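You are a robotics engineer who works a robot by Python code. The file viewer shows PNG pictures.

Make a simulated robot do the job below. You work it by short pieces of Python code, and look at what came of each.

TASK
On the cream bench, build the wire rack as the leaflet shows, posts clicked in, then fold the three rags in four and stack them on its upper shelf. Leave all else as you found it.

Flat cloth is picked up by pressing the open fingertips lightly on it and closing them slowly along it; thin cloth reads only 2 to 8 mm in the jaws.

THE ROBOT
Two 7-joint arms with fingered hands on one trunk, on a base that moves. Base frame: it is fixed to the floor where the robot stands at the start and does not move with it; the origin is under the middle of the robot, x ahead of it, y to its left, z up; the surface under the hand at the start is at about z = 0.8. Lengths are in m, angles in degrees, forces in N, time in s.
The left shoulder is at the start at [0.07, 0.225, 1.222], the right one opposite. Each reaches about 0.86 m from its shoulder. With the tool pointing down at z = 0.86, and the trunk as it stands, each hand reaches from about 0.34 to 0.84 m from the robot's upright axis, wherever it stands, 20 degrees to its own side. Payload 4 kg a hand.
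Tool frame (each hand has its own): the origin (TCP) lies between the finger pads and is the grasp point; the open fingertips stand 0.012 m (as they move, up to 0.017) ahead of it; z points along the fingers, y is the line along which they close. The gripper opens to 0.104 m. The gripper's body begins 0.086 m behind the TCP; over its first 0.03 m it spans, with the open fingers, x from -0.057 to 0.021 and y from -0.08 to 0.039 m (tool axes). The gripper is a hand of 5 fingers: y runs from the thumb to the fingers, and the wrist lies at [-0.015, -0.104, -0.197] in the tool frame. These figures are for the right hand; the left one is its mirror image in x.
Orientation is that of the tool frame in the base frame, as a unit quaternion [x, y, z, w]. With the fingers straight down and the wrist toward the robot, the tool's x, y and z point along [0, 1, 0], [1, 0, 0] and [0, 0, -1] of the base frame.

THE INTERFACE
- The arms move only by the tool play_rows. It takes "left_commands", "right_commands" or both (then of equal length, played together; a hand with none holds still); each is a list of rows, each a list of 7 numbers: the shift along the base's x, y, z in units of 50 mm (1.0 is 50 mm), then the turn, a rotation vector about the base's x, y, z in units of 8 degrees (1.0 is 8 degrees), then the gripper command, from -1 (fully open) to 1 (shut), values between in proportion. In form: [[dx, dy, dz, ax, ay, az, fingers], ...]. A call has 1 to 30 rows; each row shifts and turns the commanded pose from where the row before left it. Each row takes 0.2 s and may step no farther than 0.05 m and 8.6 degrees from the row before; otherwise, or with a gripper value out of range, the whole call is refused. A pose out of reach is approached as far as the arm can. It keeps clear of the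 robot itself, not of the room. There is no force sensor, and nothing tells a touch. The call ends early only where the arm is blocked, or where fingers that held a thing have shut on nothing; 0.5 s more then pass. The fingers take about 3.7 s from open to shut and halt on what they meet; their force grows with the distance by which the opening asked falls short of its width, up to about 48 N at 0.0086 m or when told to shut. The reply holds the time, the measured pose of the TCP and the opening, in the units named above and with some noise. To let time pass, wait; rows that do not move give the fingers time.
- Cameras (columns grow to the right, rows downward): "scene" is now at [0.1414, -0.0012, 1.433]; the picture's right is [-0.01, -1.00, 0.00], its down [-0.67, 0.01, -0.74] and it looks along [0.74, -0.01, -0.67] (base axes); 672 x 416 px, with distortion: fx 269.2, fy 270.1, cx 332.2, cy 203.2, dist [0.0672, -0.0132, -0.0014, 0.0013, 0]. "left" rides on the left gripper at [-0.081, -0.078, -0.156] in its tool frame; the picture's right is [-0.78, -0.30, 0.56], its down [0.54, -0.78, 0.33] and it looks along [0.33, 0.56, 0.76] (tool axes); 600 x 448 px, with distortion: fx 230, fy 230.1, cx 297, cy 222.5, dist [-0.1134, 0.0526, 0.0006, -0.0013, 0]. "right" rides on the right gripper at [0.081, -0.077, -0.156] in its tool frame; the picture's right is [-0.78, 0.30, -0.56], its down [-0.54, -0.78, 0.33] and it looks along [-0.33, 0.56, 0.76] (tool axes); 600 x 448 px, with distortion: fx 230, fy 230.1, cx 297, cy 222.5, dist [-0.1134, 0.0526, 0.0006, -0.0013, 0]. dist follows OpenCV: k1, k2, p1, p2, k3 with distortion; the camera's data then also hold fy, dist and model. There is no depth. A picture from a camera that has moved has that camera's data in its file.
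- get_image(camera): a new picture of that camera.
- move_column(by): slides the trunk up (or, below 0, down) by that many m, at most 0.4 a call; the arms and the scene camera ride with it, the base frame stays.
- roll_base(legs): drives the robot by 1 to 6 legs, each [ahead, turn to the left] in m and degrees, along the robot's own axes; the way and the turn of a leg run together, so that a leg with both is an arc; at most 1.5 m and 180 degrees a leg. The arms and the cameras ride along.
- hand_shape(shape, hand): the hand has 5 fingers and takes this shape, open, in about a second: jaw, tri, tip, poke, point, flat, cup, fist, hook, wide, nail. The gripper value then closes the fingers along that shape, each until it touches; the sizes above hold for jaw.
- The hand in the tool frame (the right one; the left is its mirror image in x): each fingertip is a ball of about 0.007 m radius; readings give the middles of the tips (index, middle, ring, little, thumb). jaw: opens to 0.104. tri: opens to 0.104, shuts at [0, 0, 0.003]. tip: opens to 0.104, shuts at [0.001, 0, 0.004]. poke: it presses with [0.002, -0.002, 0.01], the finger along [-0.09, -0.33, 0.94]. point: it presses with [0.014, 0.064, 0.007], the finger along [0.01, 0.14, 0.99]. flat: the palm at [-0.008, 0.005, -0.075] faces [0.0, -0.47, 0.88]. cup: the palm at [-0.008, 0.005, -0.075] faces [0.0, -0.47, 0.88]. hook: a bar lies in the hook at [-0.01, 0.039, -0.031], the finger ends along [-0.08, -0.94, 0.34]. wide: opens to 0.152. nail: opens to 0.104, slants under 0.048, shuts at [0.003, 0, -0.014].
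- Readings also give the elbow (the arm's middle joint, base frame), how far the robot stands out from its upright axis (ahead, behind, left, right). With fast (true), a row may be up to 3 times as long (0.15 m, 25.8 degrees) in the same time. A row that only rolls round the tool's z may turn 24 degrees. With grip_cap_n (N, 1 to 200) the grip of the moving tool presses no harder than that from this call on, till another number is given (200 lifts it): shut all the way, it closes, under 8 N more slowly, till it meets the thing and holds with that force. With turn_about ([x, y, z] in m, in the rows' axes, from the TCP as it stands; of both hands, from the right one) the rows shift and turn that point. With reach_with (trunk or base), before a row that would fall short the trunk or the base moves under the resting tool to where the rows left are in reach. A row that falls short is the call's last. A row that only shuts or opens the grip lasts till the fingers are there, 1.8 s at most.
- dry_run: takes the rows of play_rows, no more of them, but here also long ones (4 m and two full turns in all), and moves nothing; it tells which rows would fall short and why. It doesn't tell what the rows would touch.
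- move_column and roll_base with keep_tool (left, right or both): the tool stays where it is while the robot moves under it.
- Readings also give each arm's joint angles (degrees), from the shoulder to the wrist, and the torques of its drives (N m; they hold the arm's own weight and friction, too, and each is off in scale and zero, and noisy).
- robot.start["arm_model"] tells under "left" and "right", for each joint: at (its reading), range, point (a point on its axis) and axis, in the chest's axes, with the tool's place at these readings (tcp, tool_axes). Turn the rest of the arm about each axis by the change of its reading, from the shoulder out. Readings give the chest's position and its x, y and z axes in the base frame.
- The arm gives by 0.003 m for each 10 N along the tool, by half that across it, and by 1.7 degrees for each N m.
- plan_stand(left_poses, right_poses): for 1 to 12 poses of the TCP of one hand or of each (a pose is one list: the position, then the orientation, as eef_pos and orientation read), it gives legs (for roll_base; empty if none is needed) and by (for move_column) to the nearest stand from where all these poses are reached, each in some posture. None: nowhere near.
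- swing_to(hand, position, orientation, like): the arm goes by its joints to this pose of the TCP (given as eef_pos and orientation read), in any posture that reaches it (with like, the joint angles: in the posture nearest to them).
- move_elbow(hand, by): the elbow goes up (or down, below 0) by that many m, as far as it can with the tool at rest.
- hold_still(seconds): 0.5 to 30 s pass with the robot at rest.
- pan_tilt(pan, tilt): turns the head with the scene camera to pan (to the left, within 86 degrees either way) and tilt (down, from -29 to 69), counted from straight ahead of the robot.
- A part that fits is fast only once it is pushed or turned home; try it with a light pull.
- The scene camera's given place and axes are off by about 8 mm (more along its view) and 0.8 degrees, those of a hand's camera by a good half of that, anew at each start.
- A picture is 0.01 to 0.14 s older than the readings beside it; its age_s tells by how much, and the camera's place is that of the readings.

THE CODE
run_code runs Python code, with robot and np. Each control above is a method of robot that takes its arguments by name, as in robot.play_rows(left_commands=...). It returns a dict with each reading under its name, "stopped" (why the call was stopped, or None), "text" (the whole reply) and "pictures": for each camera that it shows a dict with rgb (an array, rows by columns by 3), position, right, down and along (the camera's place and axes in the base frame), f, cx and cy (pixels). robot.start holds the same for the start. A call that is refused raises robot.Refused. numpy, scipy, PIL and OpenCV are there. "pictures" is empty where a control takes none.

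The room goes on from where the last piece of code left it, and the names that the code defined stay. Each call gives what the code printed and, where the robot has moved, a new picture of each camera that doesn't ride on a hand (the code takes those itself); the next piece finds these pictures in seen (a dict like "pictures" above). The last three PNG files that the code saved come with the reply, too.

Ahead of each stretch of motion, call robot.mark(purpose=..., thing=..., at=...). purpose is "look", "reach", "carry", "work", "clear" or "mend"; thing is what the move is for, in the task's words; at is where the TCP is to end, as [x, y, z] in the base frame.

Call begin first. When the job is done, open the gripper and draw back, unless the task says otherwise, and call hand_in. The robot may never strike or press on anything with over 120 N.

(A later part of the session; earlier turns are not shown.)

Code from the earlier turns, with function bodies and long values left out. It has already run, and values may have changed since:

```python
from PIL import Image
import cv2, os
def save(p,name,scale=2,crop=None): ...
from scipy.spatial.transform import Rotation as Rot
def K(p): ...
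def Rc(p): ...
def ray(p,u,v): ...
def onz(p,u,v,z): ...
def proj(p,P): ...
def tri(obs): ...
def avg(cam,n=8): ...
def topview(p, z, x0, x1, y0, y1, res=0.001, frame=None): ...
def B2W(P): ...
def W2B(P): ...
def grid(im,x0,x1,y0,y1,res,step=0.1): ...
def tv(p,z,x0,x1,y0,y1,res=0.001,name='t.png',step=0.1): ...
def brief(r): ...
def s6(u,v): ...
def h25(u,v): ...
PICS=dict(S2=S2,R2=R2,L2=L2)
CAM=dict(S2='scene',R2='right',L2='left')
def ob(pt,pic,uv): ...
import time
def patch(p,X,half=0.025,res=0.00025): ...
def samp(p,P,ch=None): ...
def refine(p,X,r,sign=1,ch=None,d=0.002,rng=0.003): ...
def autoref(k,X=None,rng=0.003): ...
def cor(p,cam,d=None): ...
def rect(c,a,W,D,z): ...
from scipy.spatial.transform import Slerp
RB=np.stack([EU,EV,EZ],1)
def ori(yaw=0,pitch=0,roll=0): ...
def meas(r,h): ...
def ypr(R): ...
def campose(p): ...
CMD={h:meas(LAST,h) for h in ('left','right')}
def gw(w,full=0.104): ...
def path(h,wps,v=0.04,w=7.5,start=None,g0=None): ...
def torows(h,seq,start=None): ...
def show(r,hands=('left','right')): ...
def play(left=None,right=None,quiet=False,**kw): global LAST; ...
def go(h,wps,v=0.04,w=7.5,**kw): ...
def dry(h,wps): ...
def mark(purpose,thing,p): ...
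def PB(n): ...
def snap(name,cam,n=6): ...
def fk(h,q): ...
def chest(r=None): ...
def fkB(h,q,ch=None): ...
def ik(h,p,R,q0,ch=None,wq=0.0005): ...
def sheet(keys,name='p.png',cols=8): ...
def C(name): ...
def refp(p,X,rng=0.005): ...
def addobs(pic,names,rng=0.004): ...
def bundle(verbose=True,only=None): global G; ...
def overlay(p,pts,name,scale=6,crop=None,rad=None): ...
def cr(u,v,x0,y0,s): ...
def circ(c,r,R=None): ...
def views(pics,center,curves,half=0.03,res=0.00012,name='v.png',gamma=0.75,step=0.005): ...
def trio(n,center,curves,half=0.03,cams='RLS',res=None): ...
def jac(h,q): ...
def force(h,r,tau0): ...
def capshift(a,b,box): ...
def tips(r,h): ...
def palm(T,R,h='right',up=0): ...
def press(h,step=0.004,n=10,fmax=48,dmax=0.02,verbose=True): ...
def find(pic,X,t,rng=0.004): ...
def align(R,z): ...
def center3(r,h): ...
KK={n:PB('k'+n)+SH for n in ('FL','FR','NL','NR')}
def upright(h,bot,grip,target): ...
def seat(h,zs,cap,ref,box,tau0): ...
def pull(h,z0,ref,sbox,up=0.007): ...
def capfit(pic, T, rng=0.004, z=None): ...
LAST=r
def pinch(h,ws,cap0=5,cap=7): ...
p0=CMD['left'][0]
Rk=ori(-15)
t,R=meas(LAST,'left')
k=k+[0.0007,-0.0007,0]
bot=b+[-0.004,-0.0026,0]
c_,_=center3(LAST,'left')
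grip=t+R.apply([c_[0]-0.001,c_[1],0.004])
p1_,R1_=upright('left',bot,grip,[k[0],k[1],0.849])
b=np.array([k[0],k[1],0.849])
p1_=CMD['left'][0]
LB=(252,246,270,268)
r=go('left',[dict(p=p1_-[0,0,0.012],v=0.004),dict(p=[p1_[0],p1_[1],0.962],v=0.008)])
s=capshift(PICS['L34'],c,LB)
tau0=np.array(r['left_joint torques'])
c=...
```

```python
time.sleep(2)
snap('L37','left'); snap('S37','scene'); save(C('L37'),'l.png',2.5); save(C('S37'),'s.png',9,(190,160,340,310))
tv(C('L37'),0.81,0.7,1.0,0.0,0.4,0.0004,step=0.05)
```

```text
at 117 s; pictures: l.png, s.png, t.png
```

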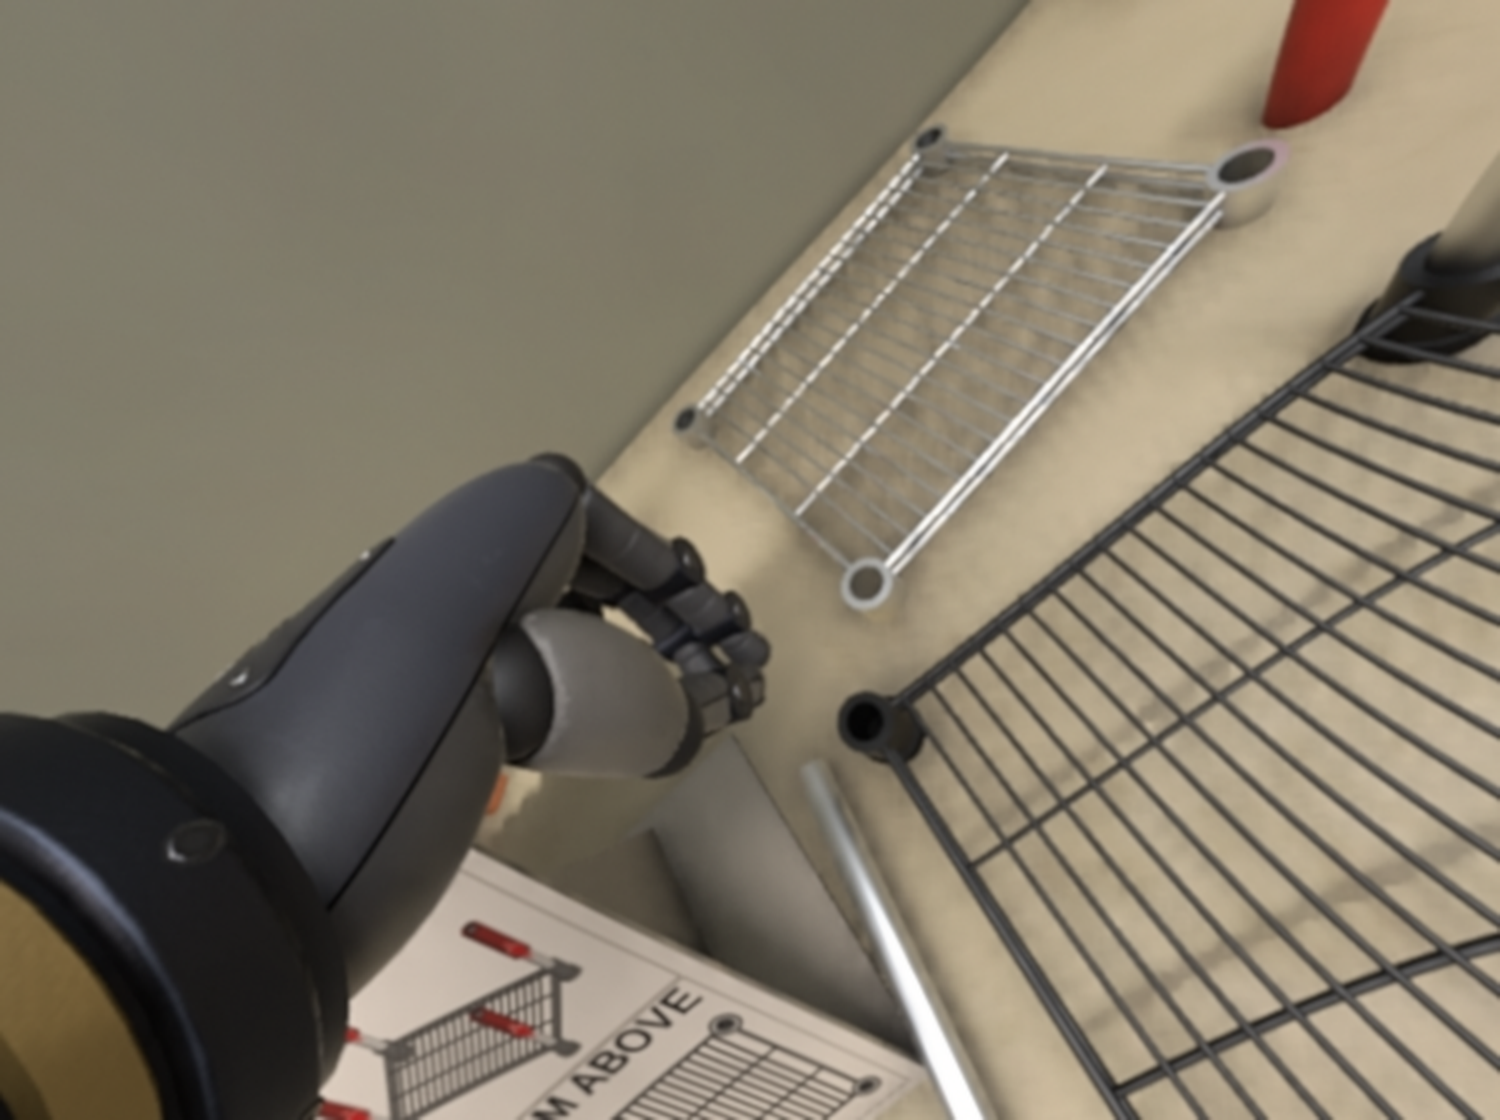

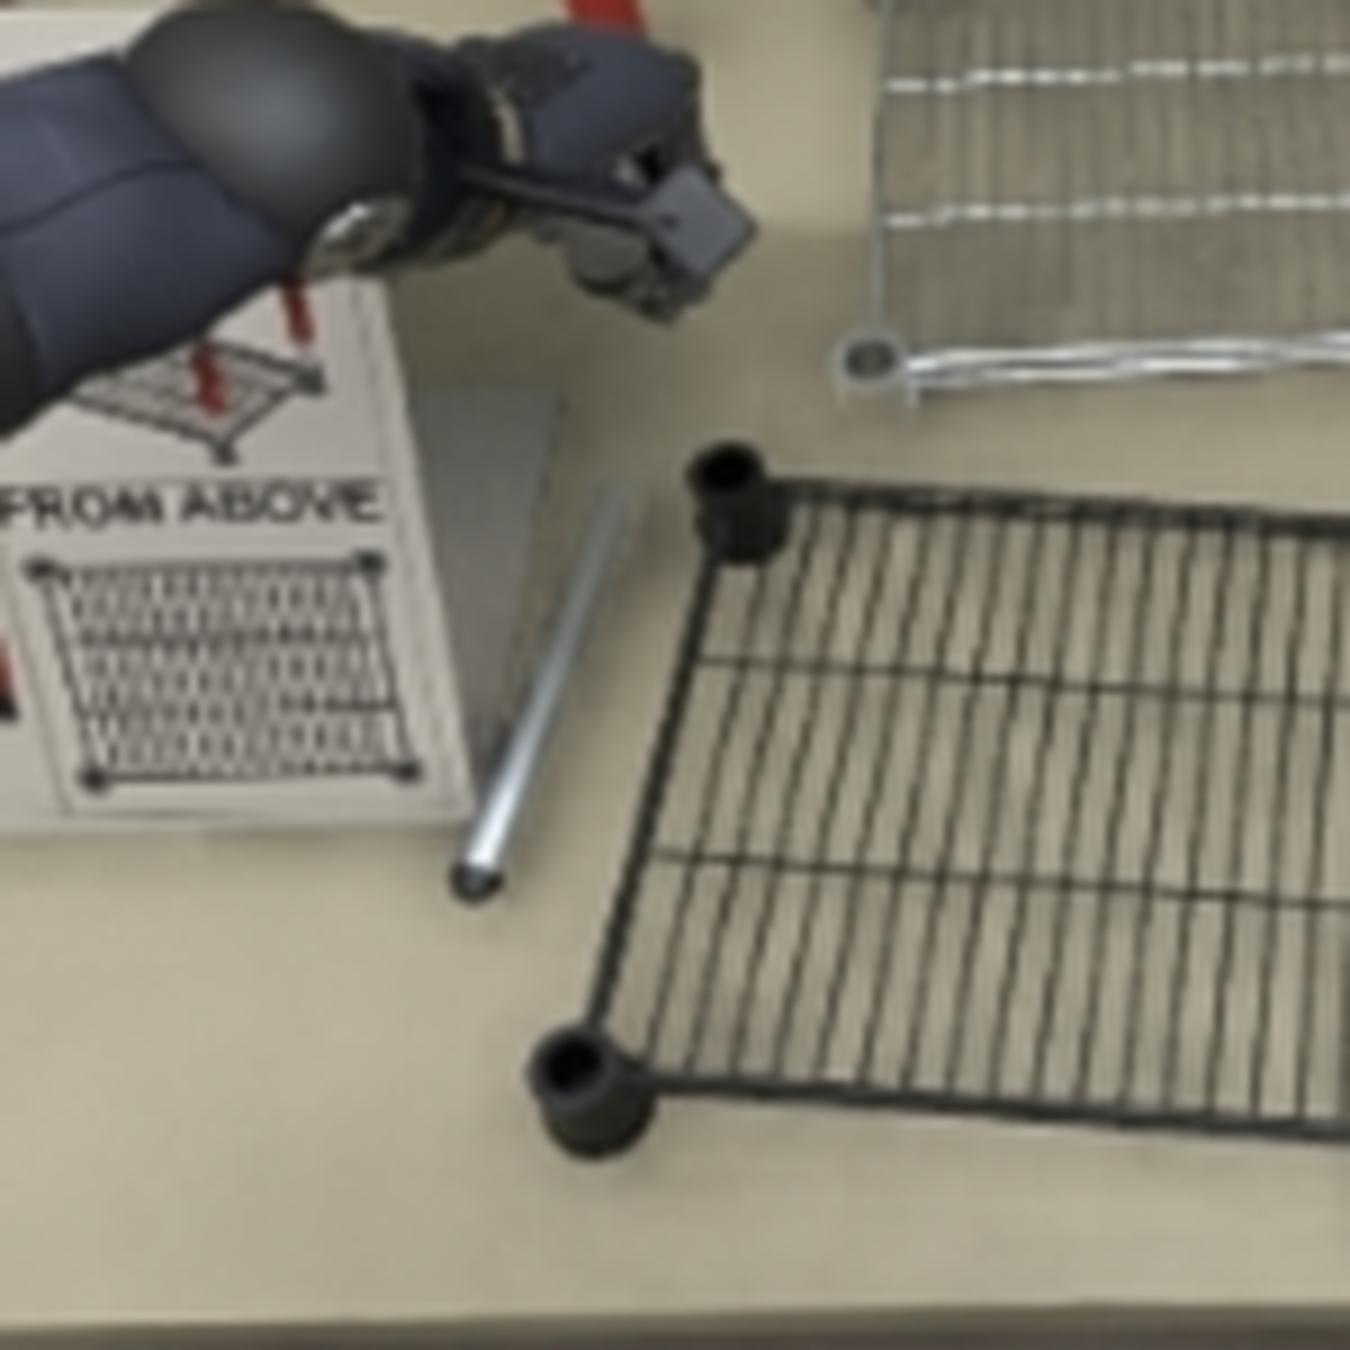

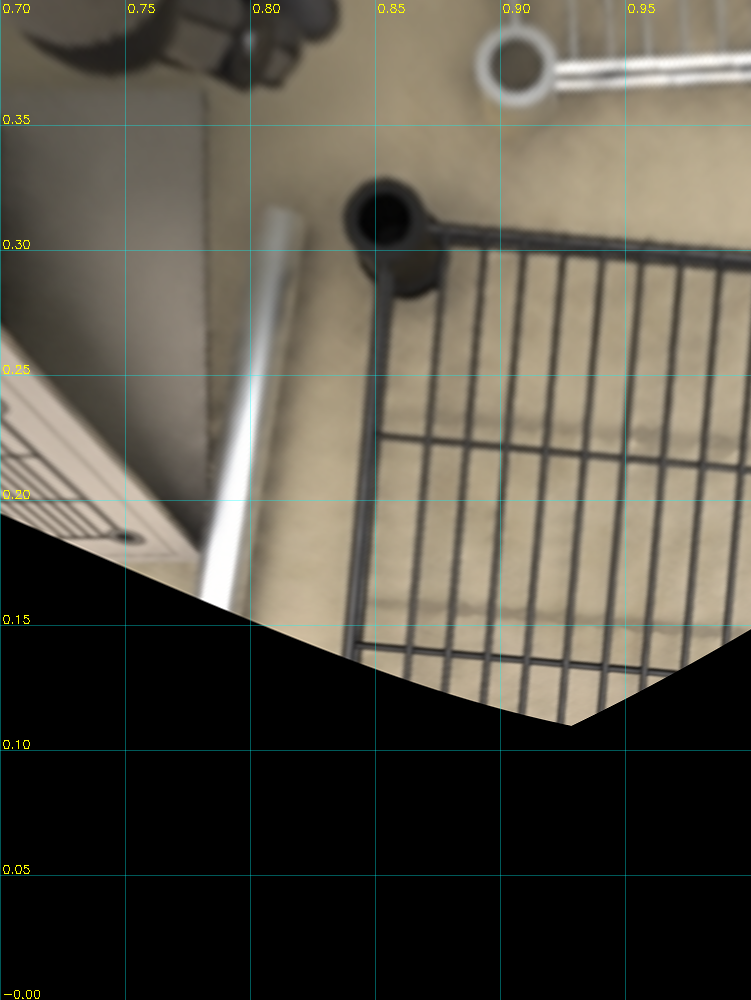

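```python
def h2(u,v): return ((u+.5)/2-.5,(v+.5)/2-.5)
def subpix(pic,uv,w=4):
    g=PICS[pic]['rgb'].mean(2).astype(np.float32); c=cv2.cornerSubPix(g,np.array([[uv]],np.float32),(w,w),(-1,-1),(3,50,0.001)); return c[0,0].astype(float)
obs=[('R2',h25(648,1036)),('R3',h25(544,976)),('R4',h25(599,1011)),('R6',h25(406,946)),('R15',h25(604,1006)),('L29',h2(990,342)),('R29',h2(134,789))]
X,res=tri([(C(n),*subpix(n,uv)) for n,uv in obs]); print('near right corner',W2B(X),res)
obs=[('R2',h25(828,457)),('R3',h25(819,318)),('R4',h25(863,283)),('R15',h25(908,410)),('L29',h2(478,287)),('L20',h2(553,223)),('L2',h25(1322,44))]
X,res=tri([(C(n),*subpix(n,uv,3)) for n,uv in obs]); print('far right corner',W2B(X),res)
a=topview(C('S37'),0.809,0.74,0.88,0.10,0.34,0.0003); b_=topview(C('L37'),0.809,0.74,0.88,0.10,0.34,0.0003)
Image.fromarray(np.hstack([grid(x,0.74,0.88,0.10,0.34,0.0003,0.02) for x in (a,b_)])).save('t.png')
```

```text
near right corner [1.534  0.0043 0.7997] [array([ 0.1, -0. ]), array([-0.1,  0. ]), array([0.1, 0.1]), array([ 0.2, -0.2]), array([ 0.2, -0.6]), array([0.7, 0.2]), array([-0.2,  0.1])]
far right corner [1.5335 0.6648 0.8009] [array([ 0.3, -0.1]), array([-0.1,  0. ]), array([0. , 0.4]), array([-0.1,  0. ]), array([-0.2,  0.3]), array([-0.2, -0. ]), array([0.3, 0.2])]
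at 117 s; pictures: t.png
```

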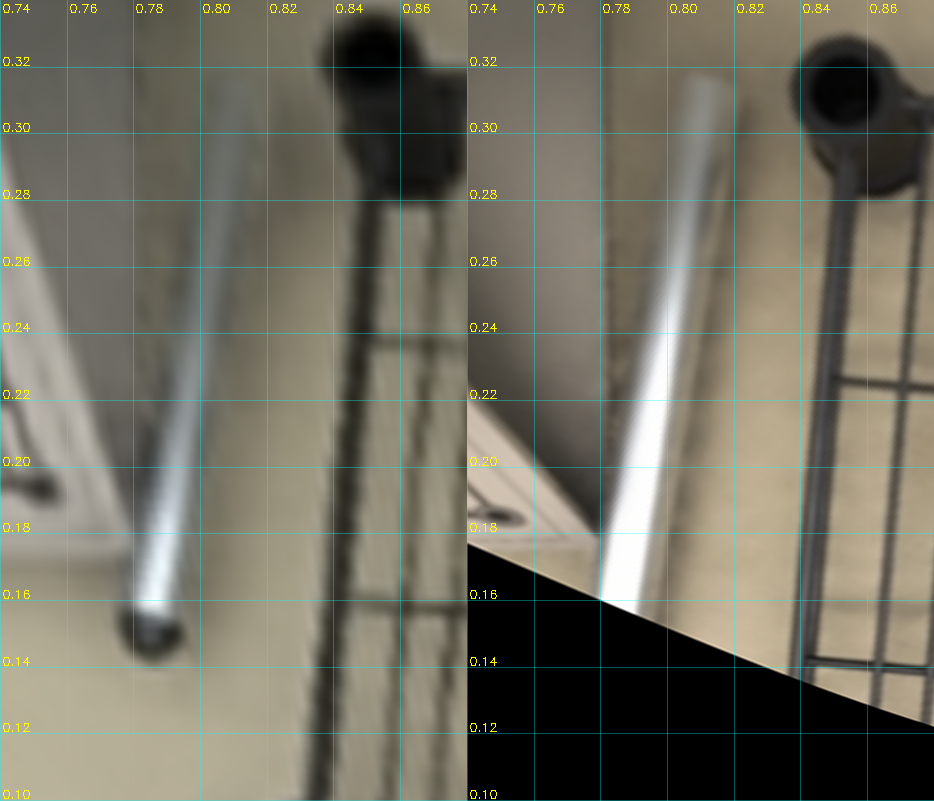

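```python
MOUNT={'left':(np.array([-0.0817,-0.077,-0.1554]),Rot.from_matrix(np.array([[-0.775,-0.296,0.5583],[0.535,-0.7775,0.3306],[0.336,0.555,0.761]]).T)),
       'right':(np.array([0.0814,-0.0774,-0.1559]),Rot.from_matrix(np.array([[-0.7764,0.2966,-0.556],[-0.5351,-0.7763,0.3331],[-0.333,0.5562,0.7615]]).T))}
def toolpose(pic):
    c,Q=campose(PICS[pic]); m,M=MOUNT[CAM[pic]]; R=Q*M.inv(); return c-R.apply(m),R
def intool(pic,uv,x):
    t,R=toolpose(pic); p=C(pic); o=R.inv().apply(W2B(p['position'])-t); d=R.inv().apply(RB.T@ray(p,*uv)); return o+d*(x-o[0])/d[0]
for nm,uv,x in (('index tip',(515,358),-0.006),('DIP',(478,215),-0.012),('PIP',(325,70),-0.013),('PIP outer',(330,15),-0.008),('thumb IP',(600,810),-0.008),('thumb tip',(600,740),0)):
    print(nm,intool('L30',cr(*uv,230,200,8),x))
for nm,uv,x in (('MCP',(553,465),-0.012),('PIP',(655,492),-0.013),('DIP',(697,508),-0.012),('thumb IP',(783,830),-0.008),('thumb MCP',(700,815),-0.008),('thumb base',(520,690),-0.012)):
    print('open',nm,intool('L2',h25(*uv),x))
save(np.hstack([PICS['L20']['rgb'][0:200,400:600]]),'l.png',5)
```

```text
index tip [-0.006   0.0211  0.0046]
DIP [-0.012   0.0331 -0.0044]
PIP [-0.013   0.0412 -0.0283]
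PIP outer [-0.008   0.0604 -0.0143]
thumb IP [-0.008  -0.0327 -0.014 ]
thumb tip [ 0.     -0.0205  0.0056]
open MCP [-0.012   0.0354 -0.0782]
open PIP [-0.013   0.0497 -0.0359]
open DIP [-0.012   0.058  -0.0091]
open thumb IP [-0.008  -0.0537 -0.0171]
open thumb MCP [-0.008  -0.0492 -0.0495]
open thumb base [-0.012  -0.0297 -0.095 ]
at 117 s; pictures: l.png
```

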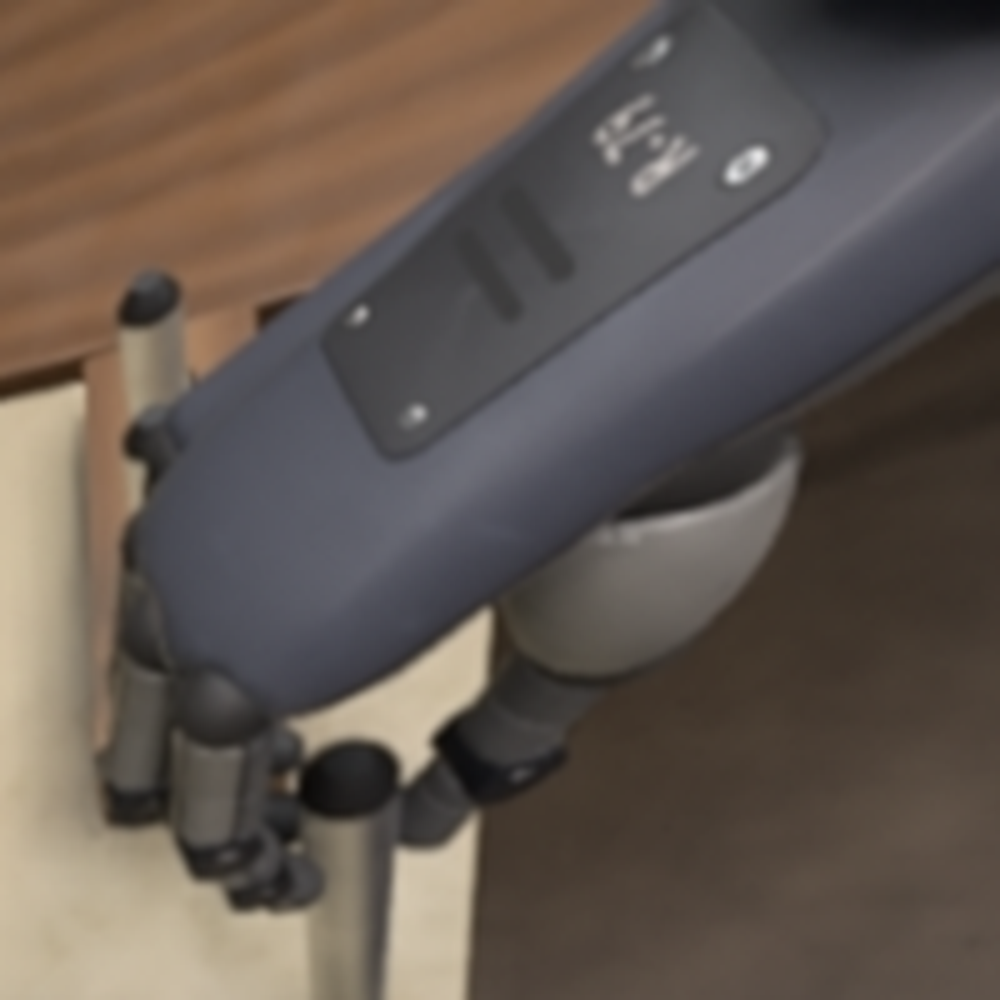

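```python
def handspheres(h,w=0.03):
    S=[]
    def seg(a,b,r,n=4):
        for t in np.linspace(0,1,n): S.append([*(np.array(a)*(1-t)+np.array(b)*t),r])
    o=w/2+0.007
    for x,dz in ((-0.006,0),(0.011,0),(0.028,-0.004),(0.043,-0.016)):
        pip=0.038+0.16*w+(0.006 if x==0.011 else 0)
        seg([x,o,0.004+dz],[x,min(o+0.012,0.06),-0.006+dz],0.007,2); seg([x,min(o+0.012,0.06),-0.006+dz],[x,pip,-0.032+dz],0.009,3); seg([x,pip,-0.032+dz],[x,0.03,-0.078],0.009)
        seg([x*0.85+0.001,0.025,-0.082],[x*0.6+0.006,-0.07,-0.15],0.015,8)
    seg([0,-o,0.003],[0,-0.022-0.32*w,-0.016],0.008,3); seg([0,-0.022-0.32*w,-0.016],[0,-0.035-0.14*w,-0.05],0.011,3); seg([0,-0.04,-0.06],[0,-0.035,-0.09],0.021,3)
    S.append([0.015,-0.075,-0.165,0.036]); S.append([0.015,-0.104,-0.197,0.05]); S.append([-0.085,-0.082,-0.165,0.024]); seg([-0.08,-0.085,-0.17],[0,-0.09,-0.18],0.008)
    S=np.array(S)
    if h=='right': S[:,0]*=-1
    return S
def dbox(P,c,A,half): return np.linalg.norm(np.maximum(np.abs((P-c)@A)-half,0),axis=1)
def dseg(P,a,b):
    a=np.array(a);d=np.array(b)-a; t=np.clip((P-a)@d/(d@d),0,1); return np.linalg.norm(P-a-t[:,None]*d,axis=1)
_a=np.array([0,0.149,0.257]); _L=np.linalg.norm(_a); _a/=_L
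OBST={'leaflet':lambda P:dbox(P,np.array([0.574,0.174,0.81])+_a*_L/2,np.stack([[1,0,0],_a,np.cross([1,0,0],_a)],1),np.array([0.208,_L/2,0.003])),
      'wall':lambda P:0.675-P[:,1],'bench':lambda P:dbox(P,np.array([0.767,0.334,0.78]),np.eye(3),np.array([0.767,0.331,0.02])),
      'base':lambda P:dbox(P,np.array([0.998,0.172,0.82]),Rot.from_euler('z',-0.0885).as_matrix(),np.array([0.152,0.117,0.018]))}
def addcyl(n,c,z0,z1,r): OBST[n]=lambda P,c=np.array(c[:2]):dseg(P,[*c,z0],[*c,z1-r*0.5])-r
for n in ('s1','s2','s3','s4'): addcyl(n,PB(n),0.8,0.892,0.014)
for n in KK: addcyl('k'+n,KK[n],0.8,0.845,0.016)
for n in ('FR','NR'): addcyl('post'+n,KK[n],0.8,0.987,0.009)
addcyl('q6',PB('q6'),0.8,0.981,0.009)
def clear(h,seq,skip=(),w=0.03,arm=True,ch=None,thr=0.04,q0=None):
    S=handspheres(h,w); best={}; q=np.array(LAST[h+'_joint angles'] if q0 is None else q0,float)
    for i,(p,R,g) in enumerate(seq):
        P=p+R.apply(S[:,:3]); rr=S[:,3]
        if arm:
            q,e,ea=ik(h,p,R,q,ch); pts=fkB(h,q,ch)[2]; F=np.linspace(pts[3],pts[5],8); P=np.vstack([P,F]); rr=np.concatenate([rr,np.full(8,0.045)])
        for n,f in OBST.items():
            if n in skip: continue
            d=f(P)-rr; j=d.argmin()
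            if d[j]<best.get(n,(thr,))[0]: best[n]=(round(float(d[j]),4),i,int(j))
    print('clearance (m,row,sphere of %d):'%len(S),best, 'q end',q.round(0) if arm else '')
tip=np.array([0.7853,0.1445,0.809]); d=np.array([0.163,0.987,0])
for roll in (0,6,-6):
    Rg=ori(-99.4,3,roll); pg=tip+0.016*d+[0,0,0.003]
    print(roll,Rg.apply([0,0,1])); clear('left',[(pg,Rg,0)],w=0.026)
Rg=ori(-99.4,3,-6)
```

```text
0 [ 0.0516 -0.0085 -0.9986]
clearance (m,row,sphere of 84): {'leaflet': (0.0006, 0, 68), 'bench': (-0.0, 0, 68), 'base': (0.0034, 0, 21)} q end [  45.   18.  -36.    7.   85.  -74. -133.]
6 [ 0.0684  0.0946 -0.9932]
clearance (m,row,sphere of 84): {'leaflet': (0.0004, 0, 68), 'bench': (-0.0, 0, 68), 'base': (0.0043, 0, 21)} q end [  36.   25.  -39.   27.   92.  -71. -128.]
-6 [ 0.0343 -0.1116 -0.9932]
clearance (m,row,sphere of 84): {'leaflet': (0.0002, 0, 71), 'bench': (-0.0, 0, 68), 'base': (0.0023, 0, 21)} q end [  45.   17.  -39.    7.   84.  -74. -128.]
at 117 s; pictures: none, as the robot has not moved
```

```python
Rg=ori(-99.4,3,6); pg=tip+0.016*d+[0,0,0.003]
app=[dict(p=[0.86,0.22,0.99],R=ori(-30,2,2),g=gw(0.028)),dict(p=pg+[0.005,-0.02,0.09],R=ori(-85,3,6)),dict(p=pg+[0,-0.005,0.04],R=Rg),dict(p=pg)]
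clear('left',path('left',app),w=0.026)
def side(az,h='left'):
    z=np.array([np.cos(np.radians(az)),np.sin(np.radians(az)),0]); x=np.array([0,0,-1.]) if h=='left' else np.array([0,0,1.]); return Rot.from_matrix(np.stack([x,np.cross(z,x),z],1))
for az in (15,30,45,60):
    print(az); dry('left',app+[dict(p=[0.78,0.08,0.92],R=Slerp([0,1],Rot.concatenate([Rg,side(az)]))(0.5)),dict(p=[0.839,0.07,0.99],R=side(az)),dict(p=[0.839,0.07,0.925])])
    clear('left',[(np.array([0.839,0.07,0.93]),side(az),0)],skip=('kNL',),q0=[20,25,-20,90,60,-30,-30])
```

```text
clearance (m,row,sphere of 84): {'leaflet': (0.0004, 14, 68), 'bench': (-0.0, 14, 68), 'base': (0.0043, 14, 21)} q end [  42.   28.  -69.   27.  120.  -64. -130.]
15
every row is in reach
clearance (m,row,sphere of 84): {} q end [-10.   8.  21.  63. 118. -69. -35.]
30
every row is in reach
clearance (m,row,sphere of 84): {} q end [-15.  -2.  27.  71. 118. -59. -39.]
45
every row is in reach
clearance (m,row,sphere of 84): {} q end [-17. -14.  34.  76. 120. -53. -46.]
60
left hand would fall short: row 7 (row 7: the arm would meet the robot's body; short by 0.045 m and 0.0 degrees; another posture of the arm reaches the last pose; with reach_with the robot looks for a place from which the rows are in reach)
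clearance (m,row,sphere of 84): {} q end [-20.  22. -28.  79.  59.  51.  55.]
at 117 s; pictures: scene
```

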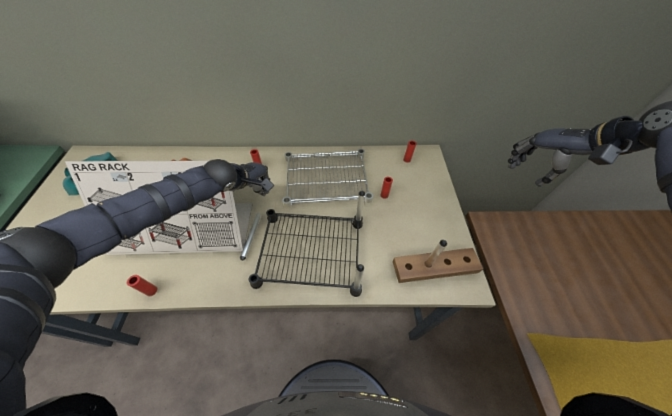

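```python
mark('mend','post',pg)
app=[dict(p=[0.86,0.22,0.99],R=ori(-30,2,2),g=gw(0.03),gnow=True),dict(p=pg+[0.005,-0.02,0.09],R=ori(-85,3,6)),dict(p=pg+[0,-0.004,0.03],R=Rg),dict(n=1)]
r=go('left',app); print(tips(r,'left'))
c=snap('L38','left'); save(c,'l.png',2.5); t,R=meas(r,'left')
n_=np.array([d[1],-d[0],0])
fin=pg+Rg.apply(np.array(r['left_fingertips']))
views(['L38'],tip+0.03*d,[(np.linspace(tip,tip+0.173*d,60),(0,255,0)),(np.linspace(tip+0.007*d,tip+0.173*d,60)+0.009*n_,(0,255,0)),(np.linspace(tip+0.007*d,tip+0.173*d,60)-0.009*n_,(0,255,0))]+[(circ(f,0.007),(255,0,255)) for f in fin],half=0.07,res=0.00015)
```

```text
t 120.5 stopped None
  left p [0.7875 0.1559 0.8411] err mm [-0.4 -0.4 -0.9] ypr [-99.3   3.1   6.3] w 0.0285 q [42.7, 37.2, -75.4, 43.3, 123.1, -59.6, -122.6]
[[-6.5, 21.7, 3.5], [11.1, 22.5, 4.2], [-0.3, -22.7, 2.8]]
at 120 s; pictures: scene, l.png, v.png
```

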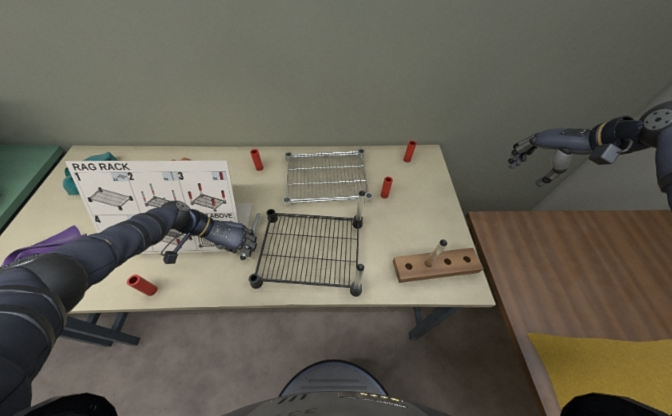

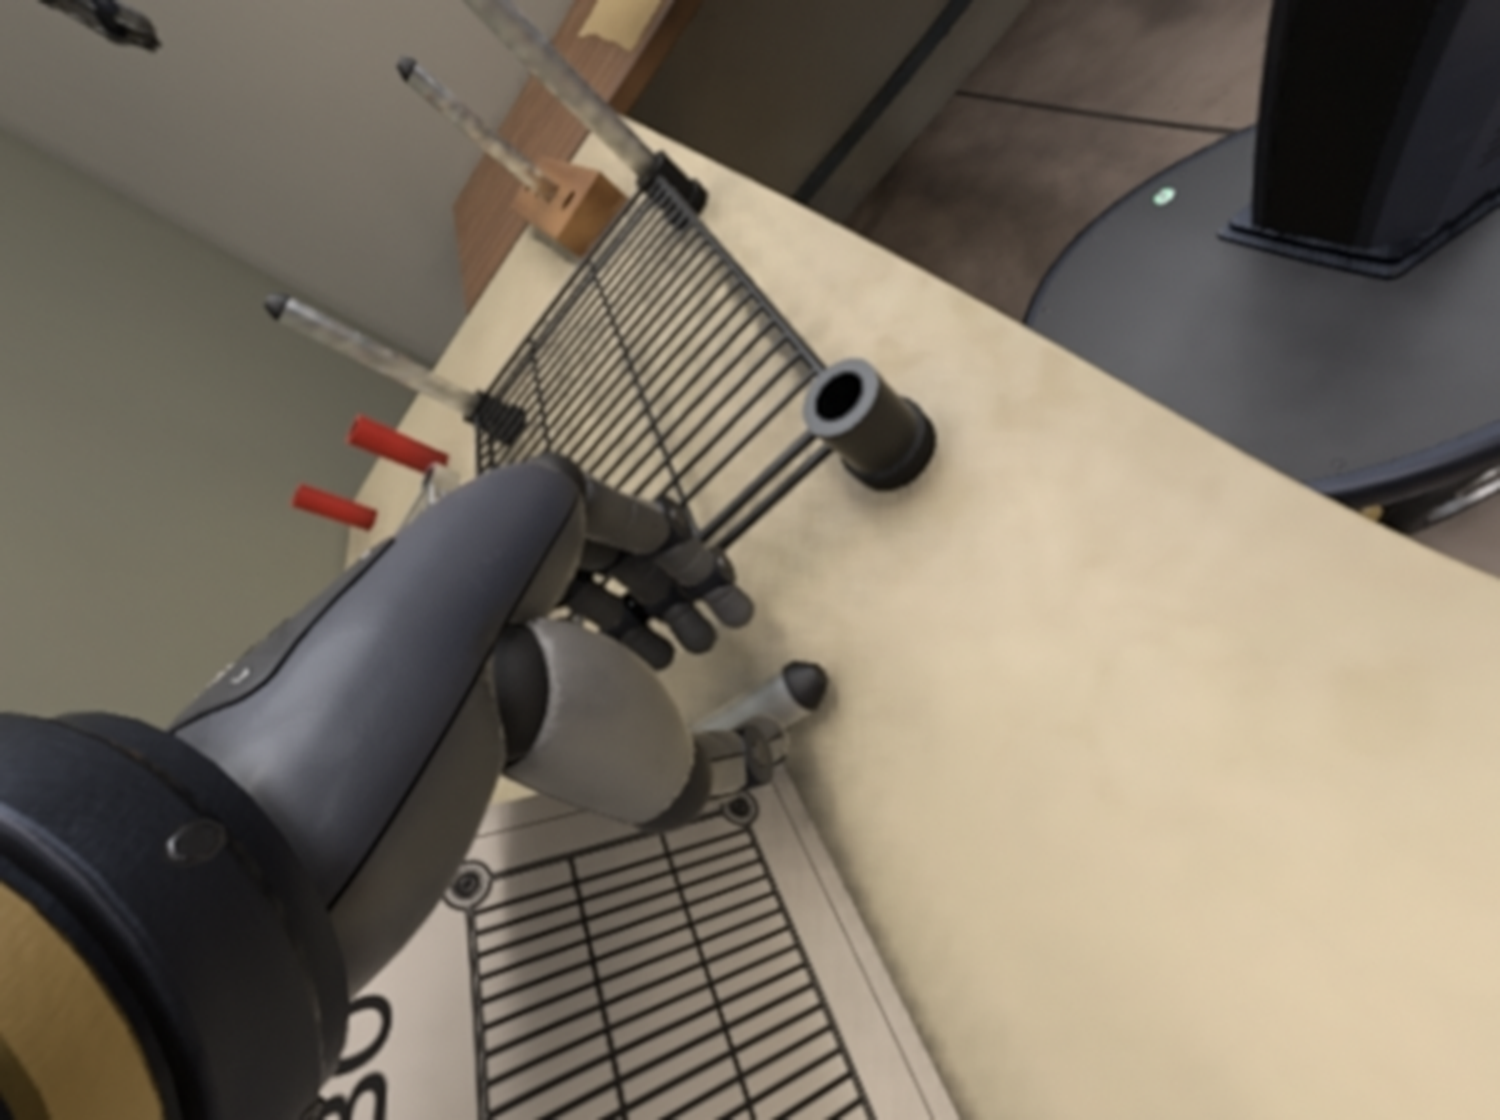

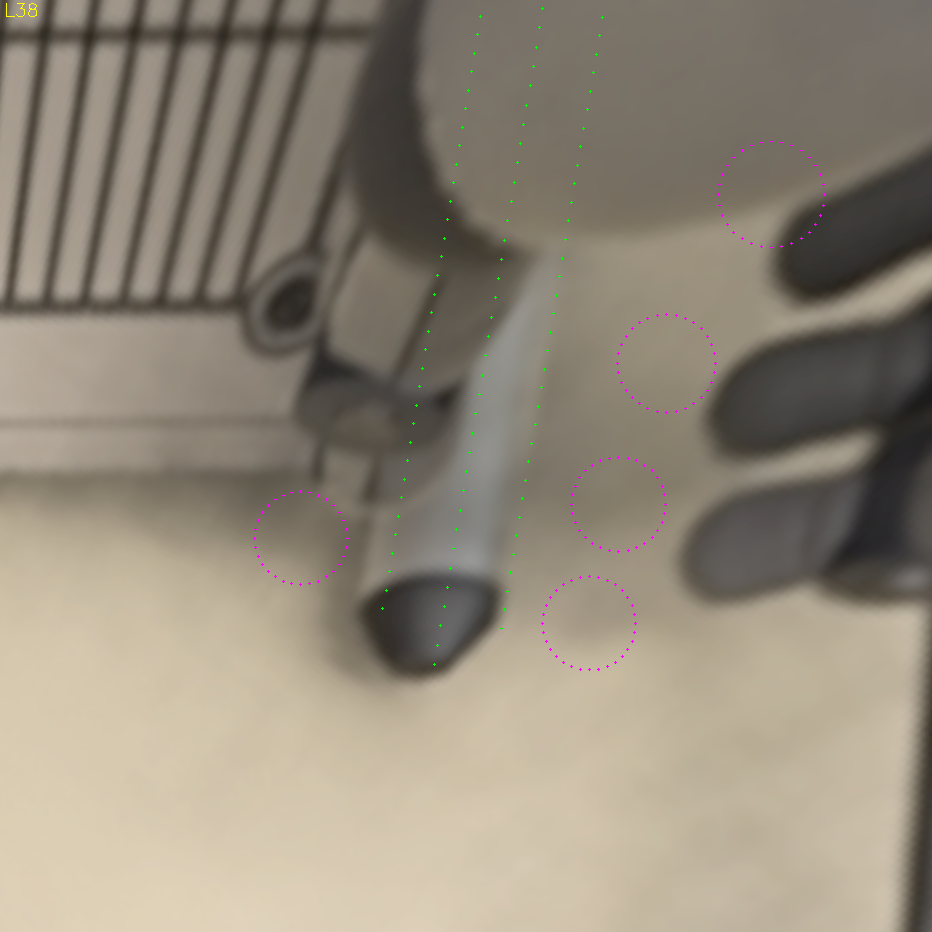

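```python
pg=pg+[-0.002,0,0]+0.0018*d+[0.0003,0.0003,0.0008]
tau0=np.array(LAST['left_joint torques'])
r=go('left',[dict(p=pg+[0,-0.001,0.012],n=2),dict(p=pg,n=2),dict(n=1)]); print(force('left',r,tau0))
r=go('left',[dict(g=gw(w),n=1) for w in (0.025,0.021,0.017)]+[dict(g=1,n=1),dict(n=1)],grip_cap_n=7); print((np.array(r['left_fingertips'])*1e3).round(1))
c=snap('L39','left'); save(c,'l.png',5,(200,170,420,370))
```

```text
t 121.8 stopped None
  left p [0.7858 0.1628 0.8136] err mm [-0.7  0.4  0.8] ypr [-99.2   2.9   6.3] w 0.0289 q [42.8, 28.6, -73.2, 26.5, 123.9, -63.7, -131.0]
[-0.9225  0.4047  6.7465]
t 123.7 stopped None
  left p [0.7863 0.1625 0.8125] err mm [-0.2  0.2 -0.3] ypr [-99.3   3.1   6.3] w 0.0201 q [42.7, 28.4, -73.1, 26.1, 124.0, -63.8, -131.3]
[[ -6.3  18.2   2.7]
 [ 10.   16.4   4.1]
 [ 28.2  16.3  -0.1]
 [ 42.9  14.7 -11.1]
 [ -0.8 -12.    2.4]]
at 124 s; pictures: scene, l.png
```

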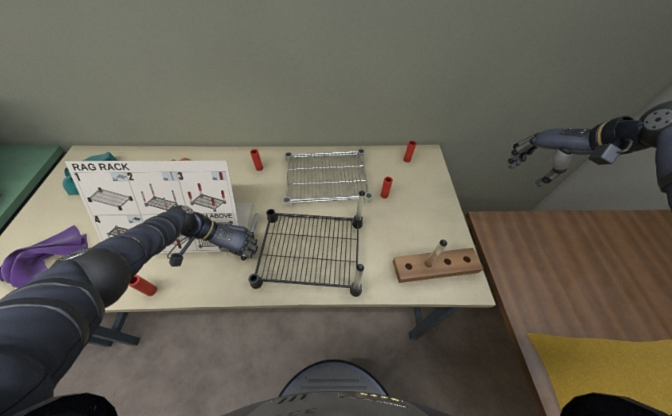

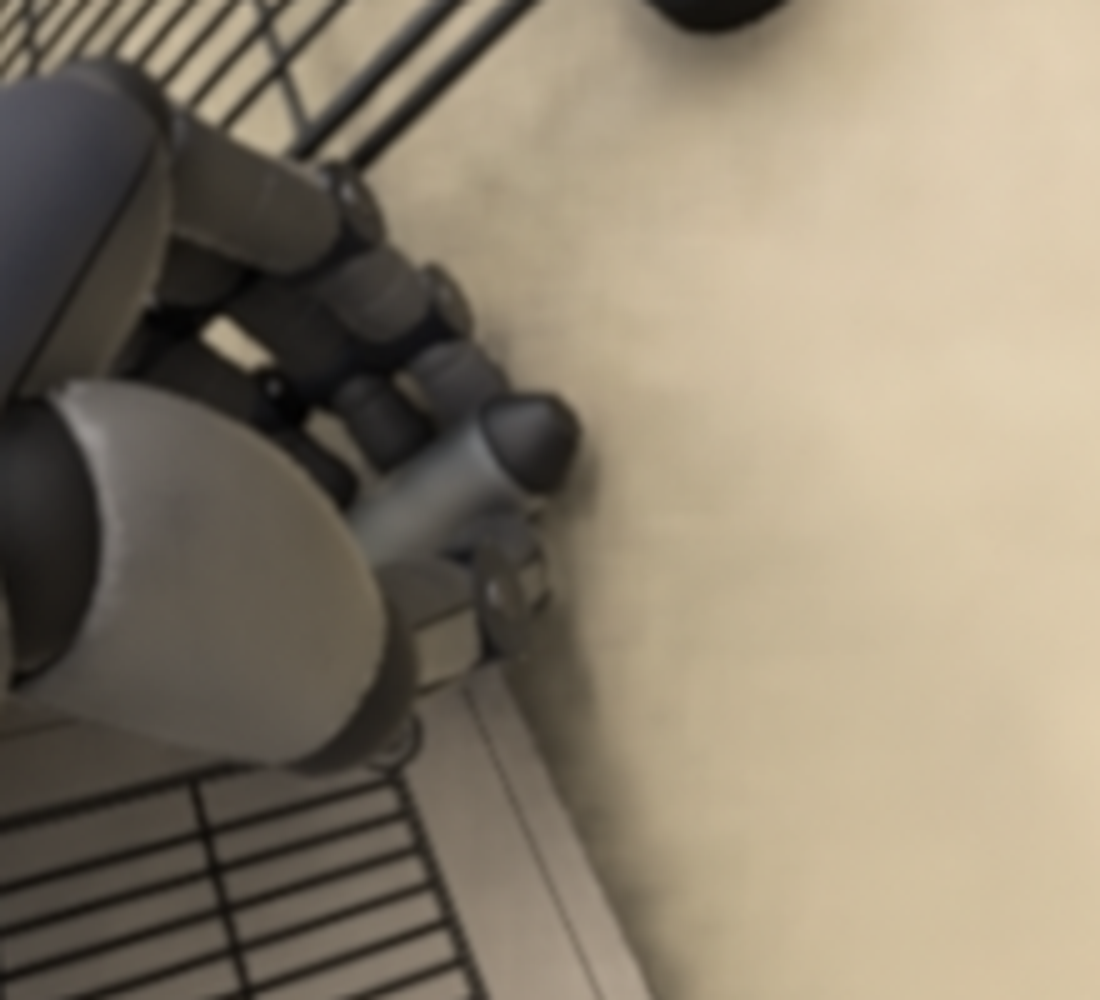

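```python
p0=CMD['left'][0]; Rd=ori(-105,3,4)
mark('mend','post',[0.763,0.076,0.813])
r=go('left',[dict(p=p0+[0.001,-0.004,0.002],n=1),dict(p=p0-0.04*d+[0.0,0,0.002],v=0.014),dict(p=[0.763,0.076,0.8145],R=Rd,v=0.016),dict(p=[0.763,0.076,0.8128],n=1)]); print((np.array(r['left_fingertips'])*1e3).round(1))
c=snap('L40','left'); save(c,'l.png',5,(200,170,420,370)); snap('S40','scene')
a=topview(C('S40'),0.809,0.72,0.88,0.02,0.28,0.0003); b_=topview(C('L40'),0.809,0.72,0.88,0.02,0.28,0.0003)
Image.fromarray(np.hstack([grid(x,0.72,0.88,0.02,0.28,0.0003,0.02) for x in (a,b_)])).save('t.png')
```

```text
t 126.0 stopped None
  left p [0.7626 0.076  0.8127] err mm [-0.4 -0.  -0.1] ypr [-104.8    3.2    4.2] w 0.0198 q [35.8, 44.1, -76.8, 52.0, 123.6, -58.2, -127.7]
[[ -5.5  17.4   2.9]
 [ 10.   16.4   4.1]
 [ 28.2  16.3  -0.1]
 [ 42.8  13.8 -12.2]
 [ -0.1 -13.2   2.1]]
at 126 s; pictures: scene, l.png, t.png
```

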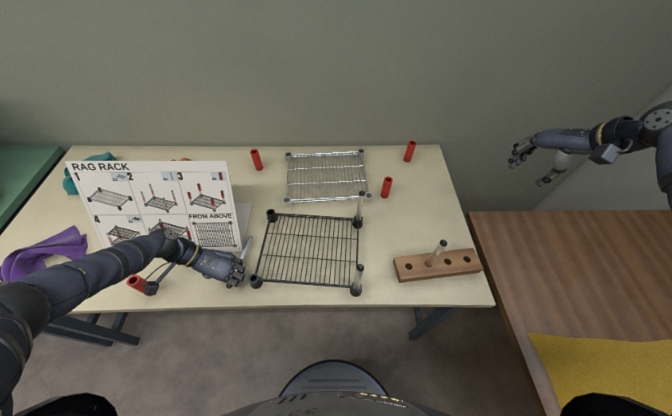

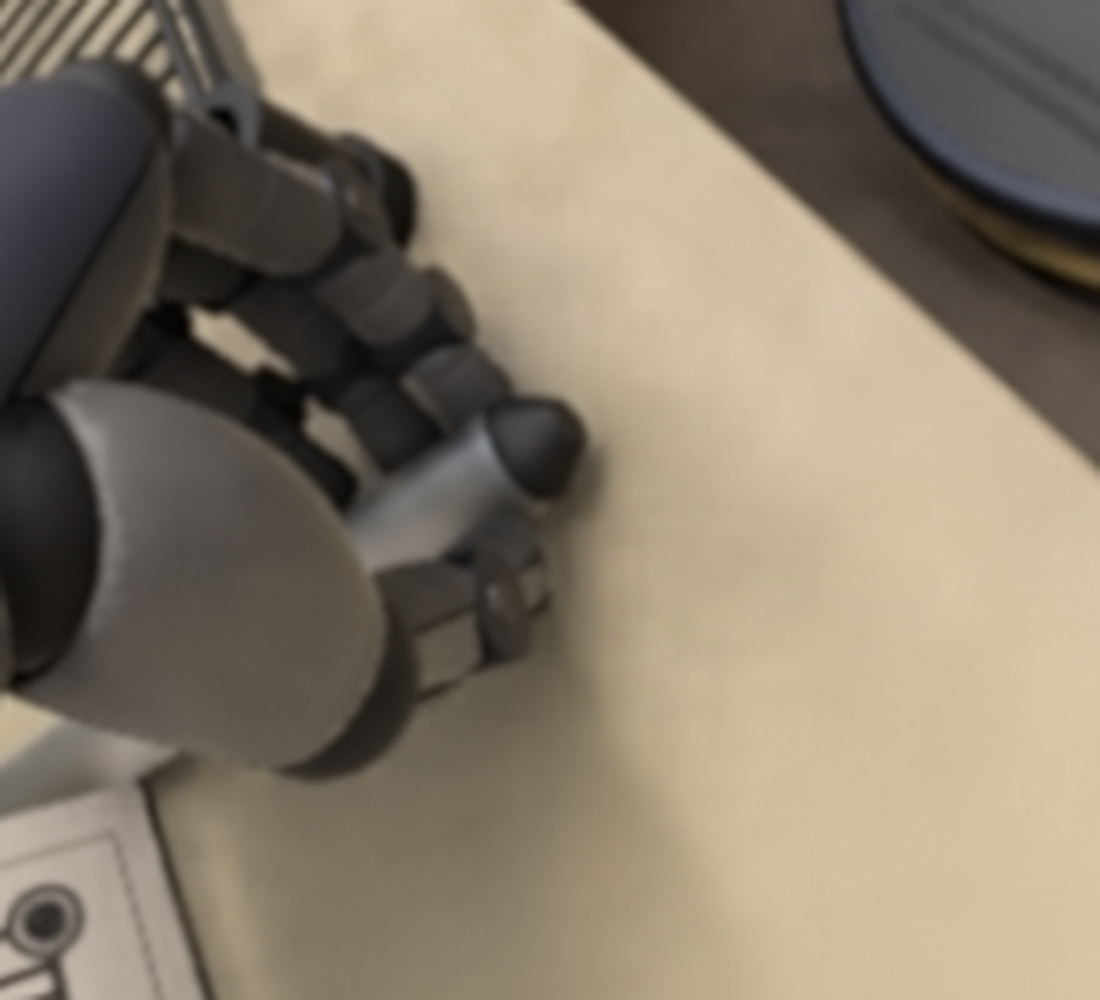

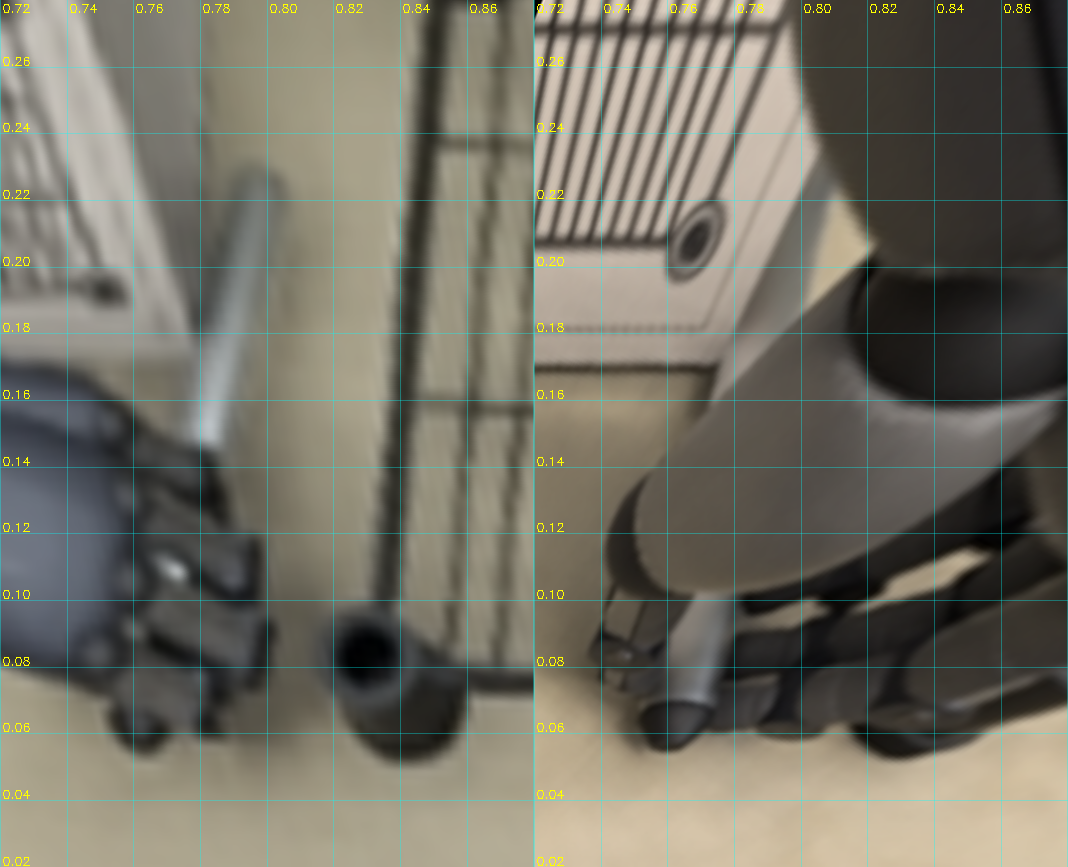

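```python
tip=np.array([0.7605,0.0565,0.809]); d=np.array([0.2215,0.975,0]); Rg=ori(-102.8,2,1); pg=tip+0.056*d+[-0.001,0,0.0032]
clear('left',[(pg,Rg,0)],w=0.026)
mark('mend','post',pg)
r=go('left',[dict(g=gw(0.028),n=1),dict(p=pg+[0,0,0.002],R=Rg,n=3),dict(p=pg,n=1)]+[dict(g=gw(w),n=1) for w in (0.024,0.020,0.016)]+[dict(g=1,n=1),dict(n=2)],grip_cap_n=12); print((np.array(r['left_fingertips'])*1e3).round(1))
c=snap('L41','left'); save(c,'l.png',5,(200,170,420,370))
def mid(al,be,az):
    # post raised by al (cap end up), hand spun by be about the post, then yawed by az
    return Rot.from_euler('z',az,degrees=True)*Rot.from_rotvec(np.array([d[1],-d[0],0])*np.radians(-al))*Rot.from_rotvec(d*np.radians(-be))*Rg
print(mid(90,90,0).as_matrix().T)
```

```text
clearance (m,row,sphere of 84): {'leaflet': (0.0256, 0, 51), 'bench': (0.0005, 0, 68), 'base': (0.0124, 0, 21), 'kNL': (0.0136, 0, 4)} q end [  41.   37.  -78.   41.  122.  -62. -125.]
t 129.6 stopped None
  left p [0.772  0.1114 0.8118] err mm [ 0.1  0.3 -0.4] ypr [-103.    2.    1.] w 0.0198 q [40.3, 36.4, -77.2, 40.2, 121.5, -63.0, -124.8]
[[ -6.5  15.5   4.9]
 [ 10.7  17.2   2.9]
 [ 26.5  17.1   0.2]
 [ 42.5  14.6 -11.7]
 [ -0.1 -13.2   2.1]]
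[[-0.0171  0.0035 -0.9998]
 [ 0.1876  0.9822  0.0003]
 [ 0.9821 -0.1876 -0.0174]]
at 130 s; pictures: scene, l.png
```

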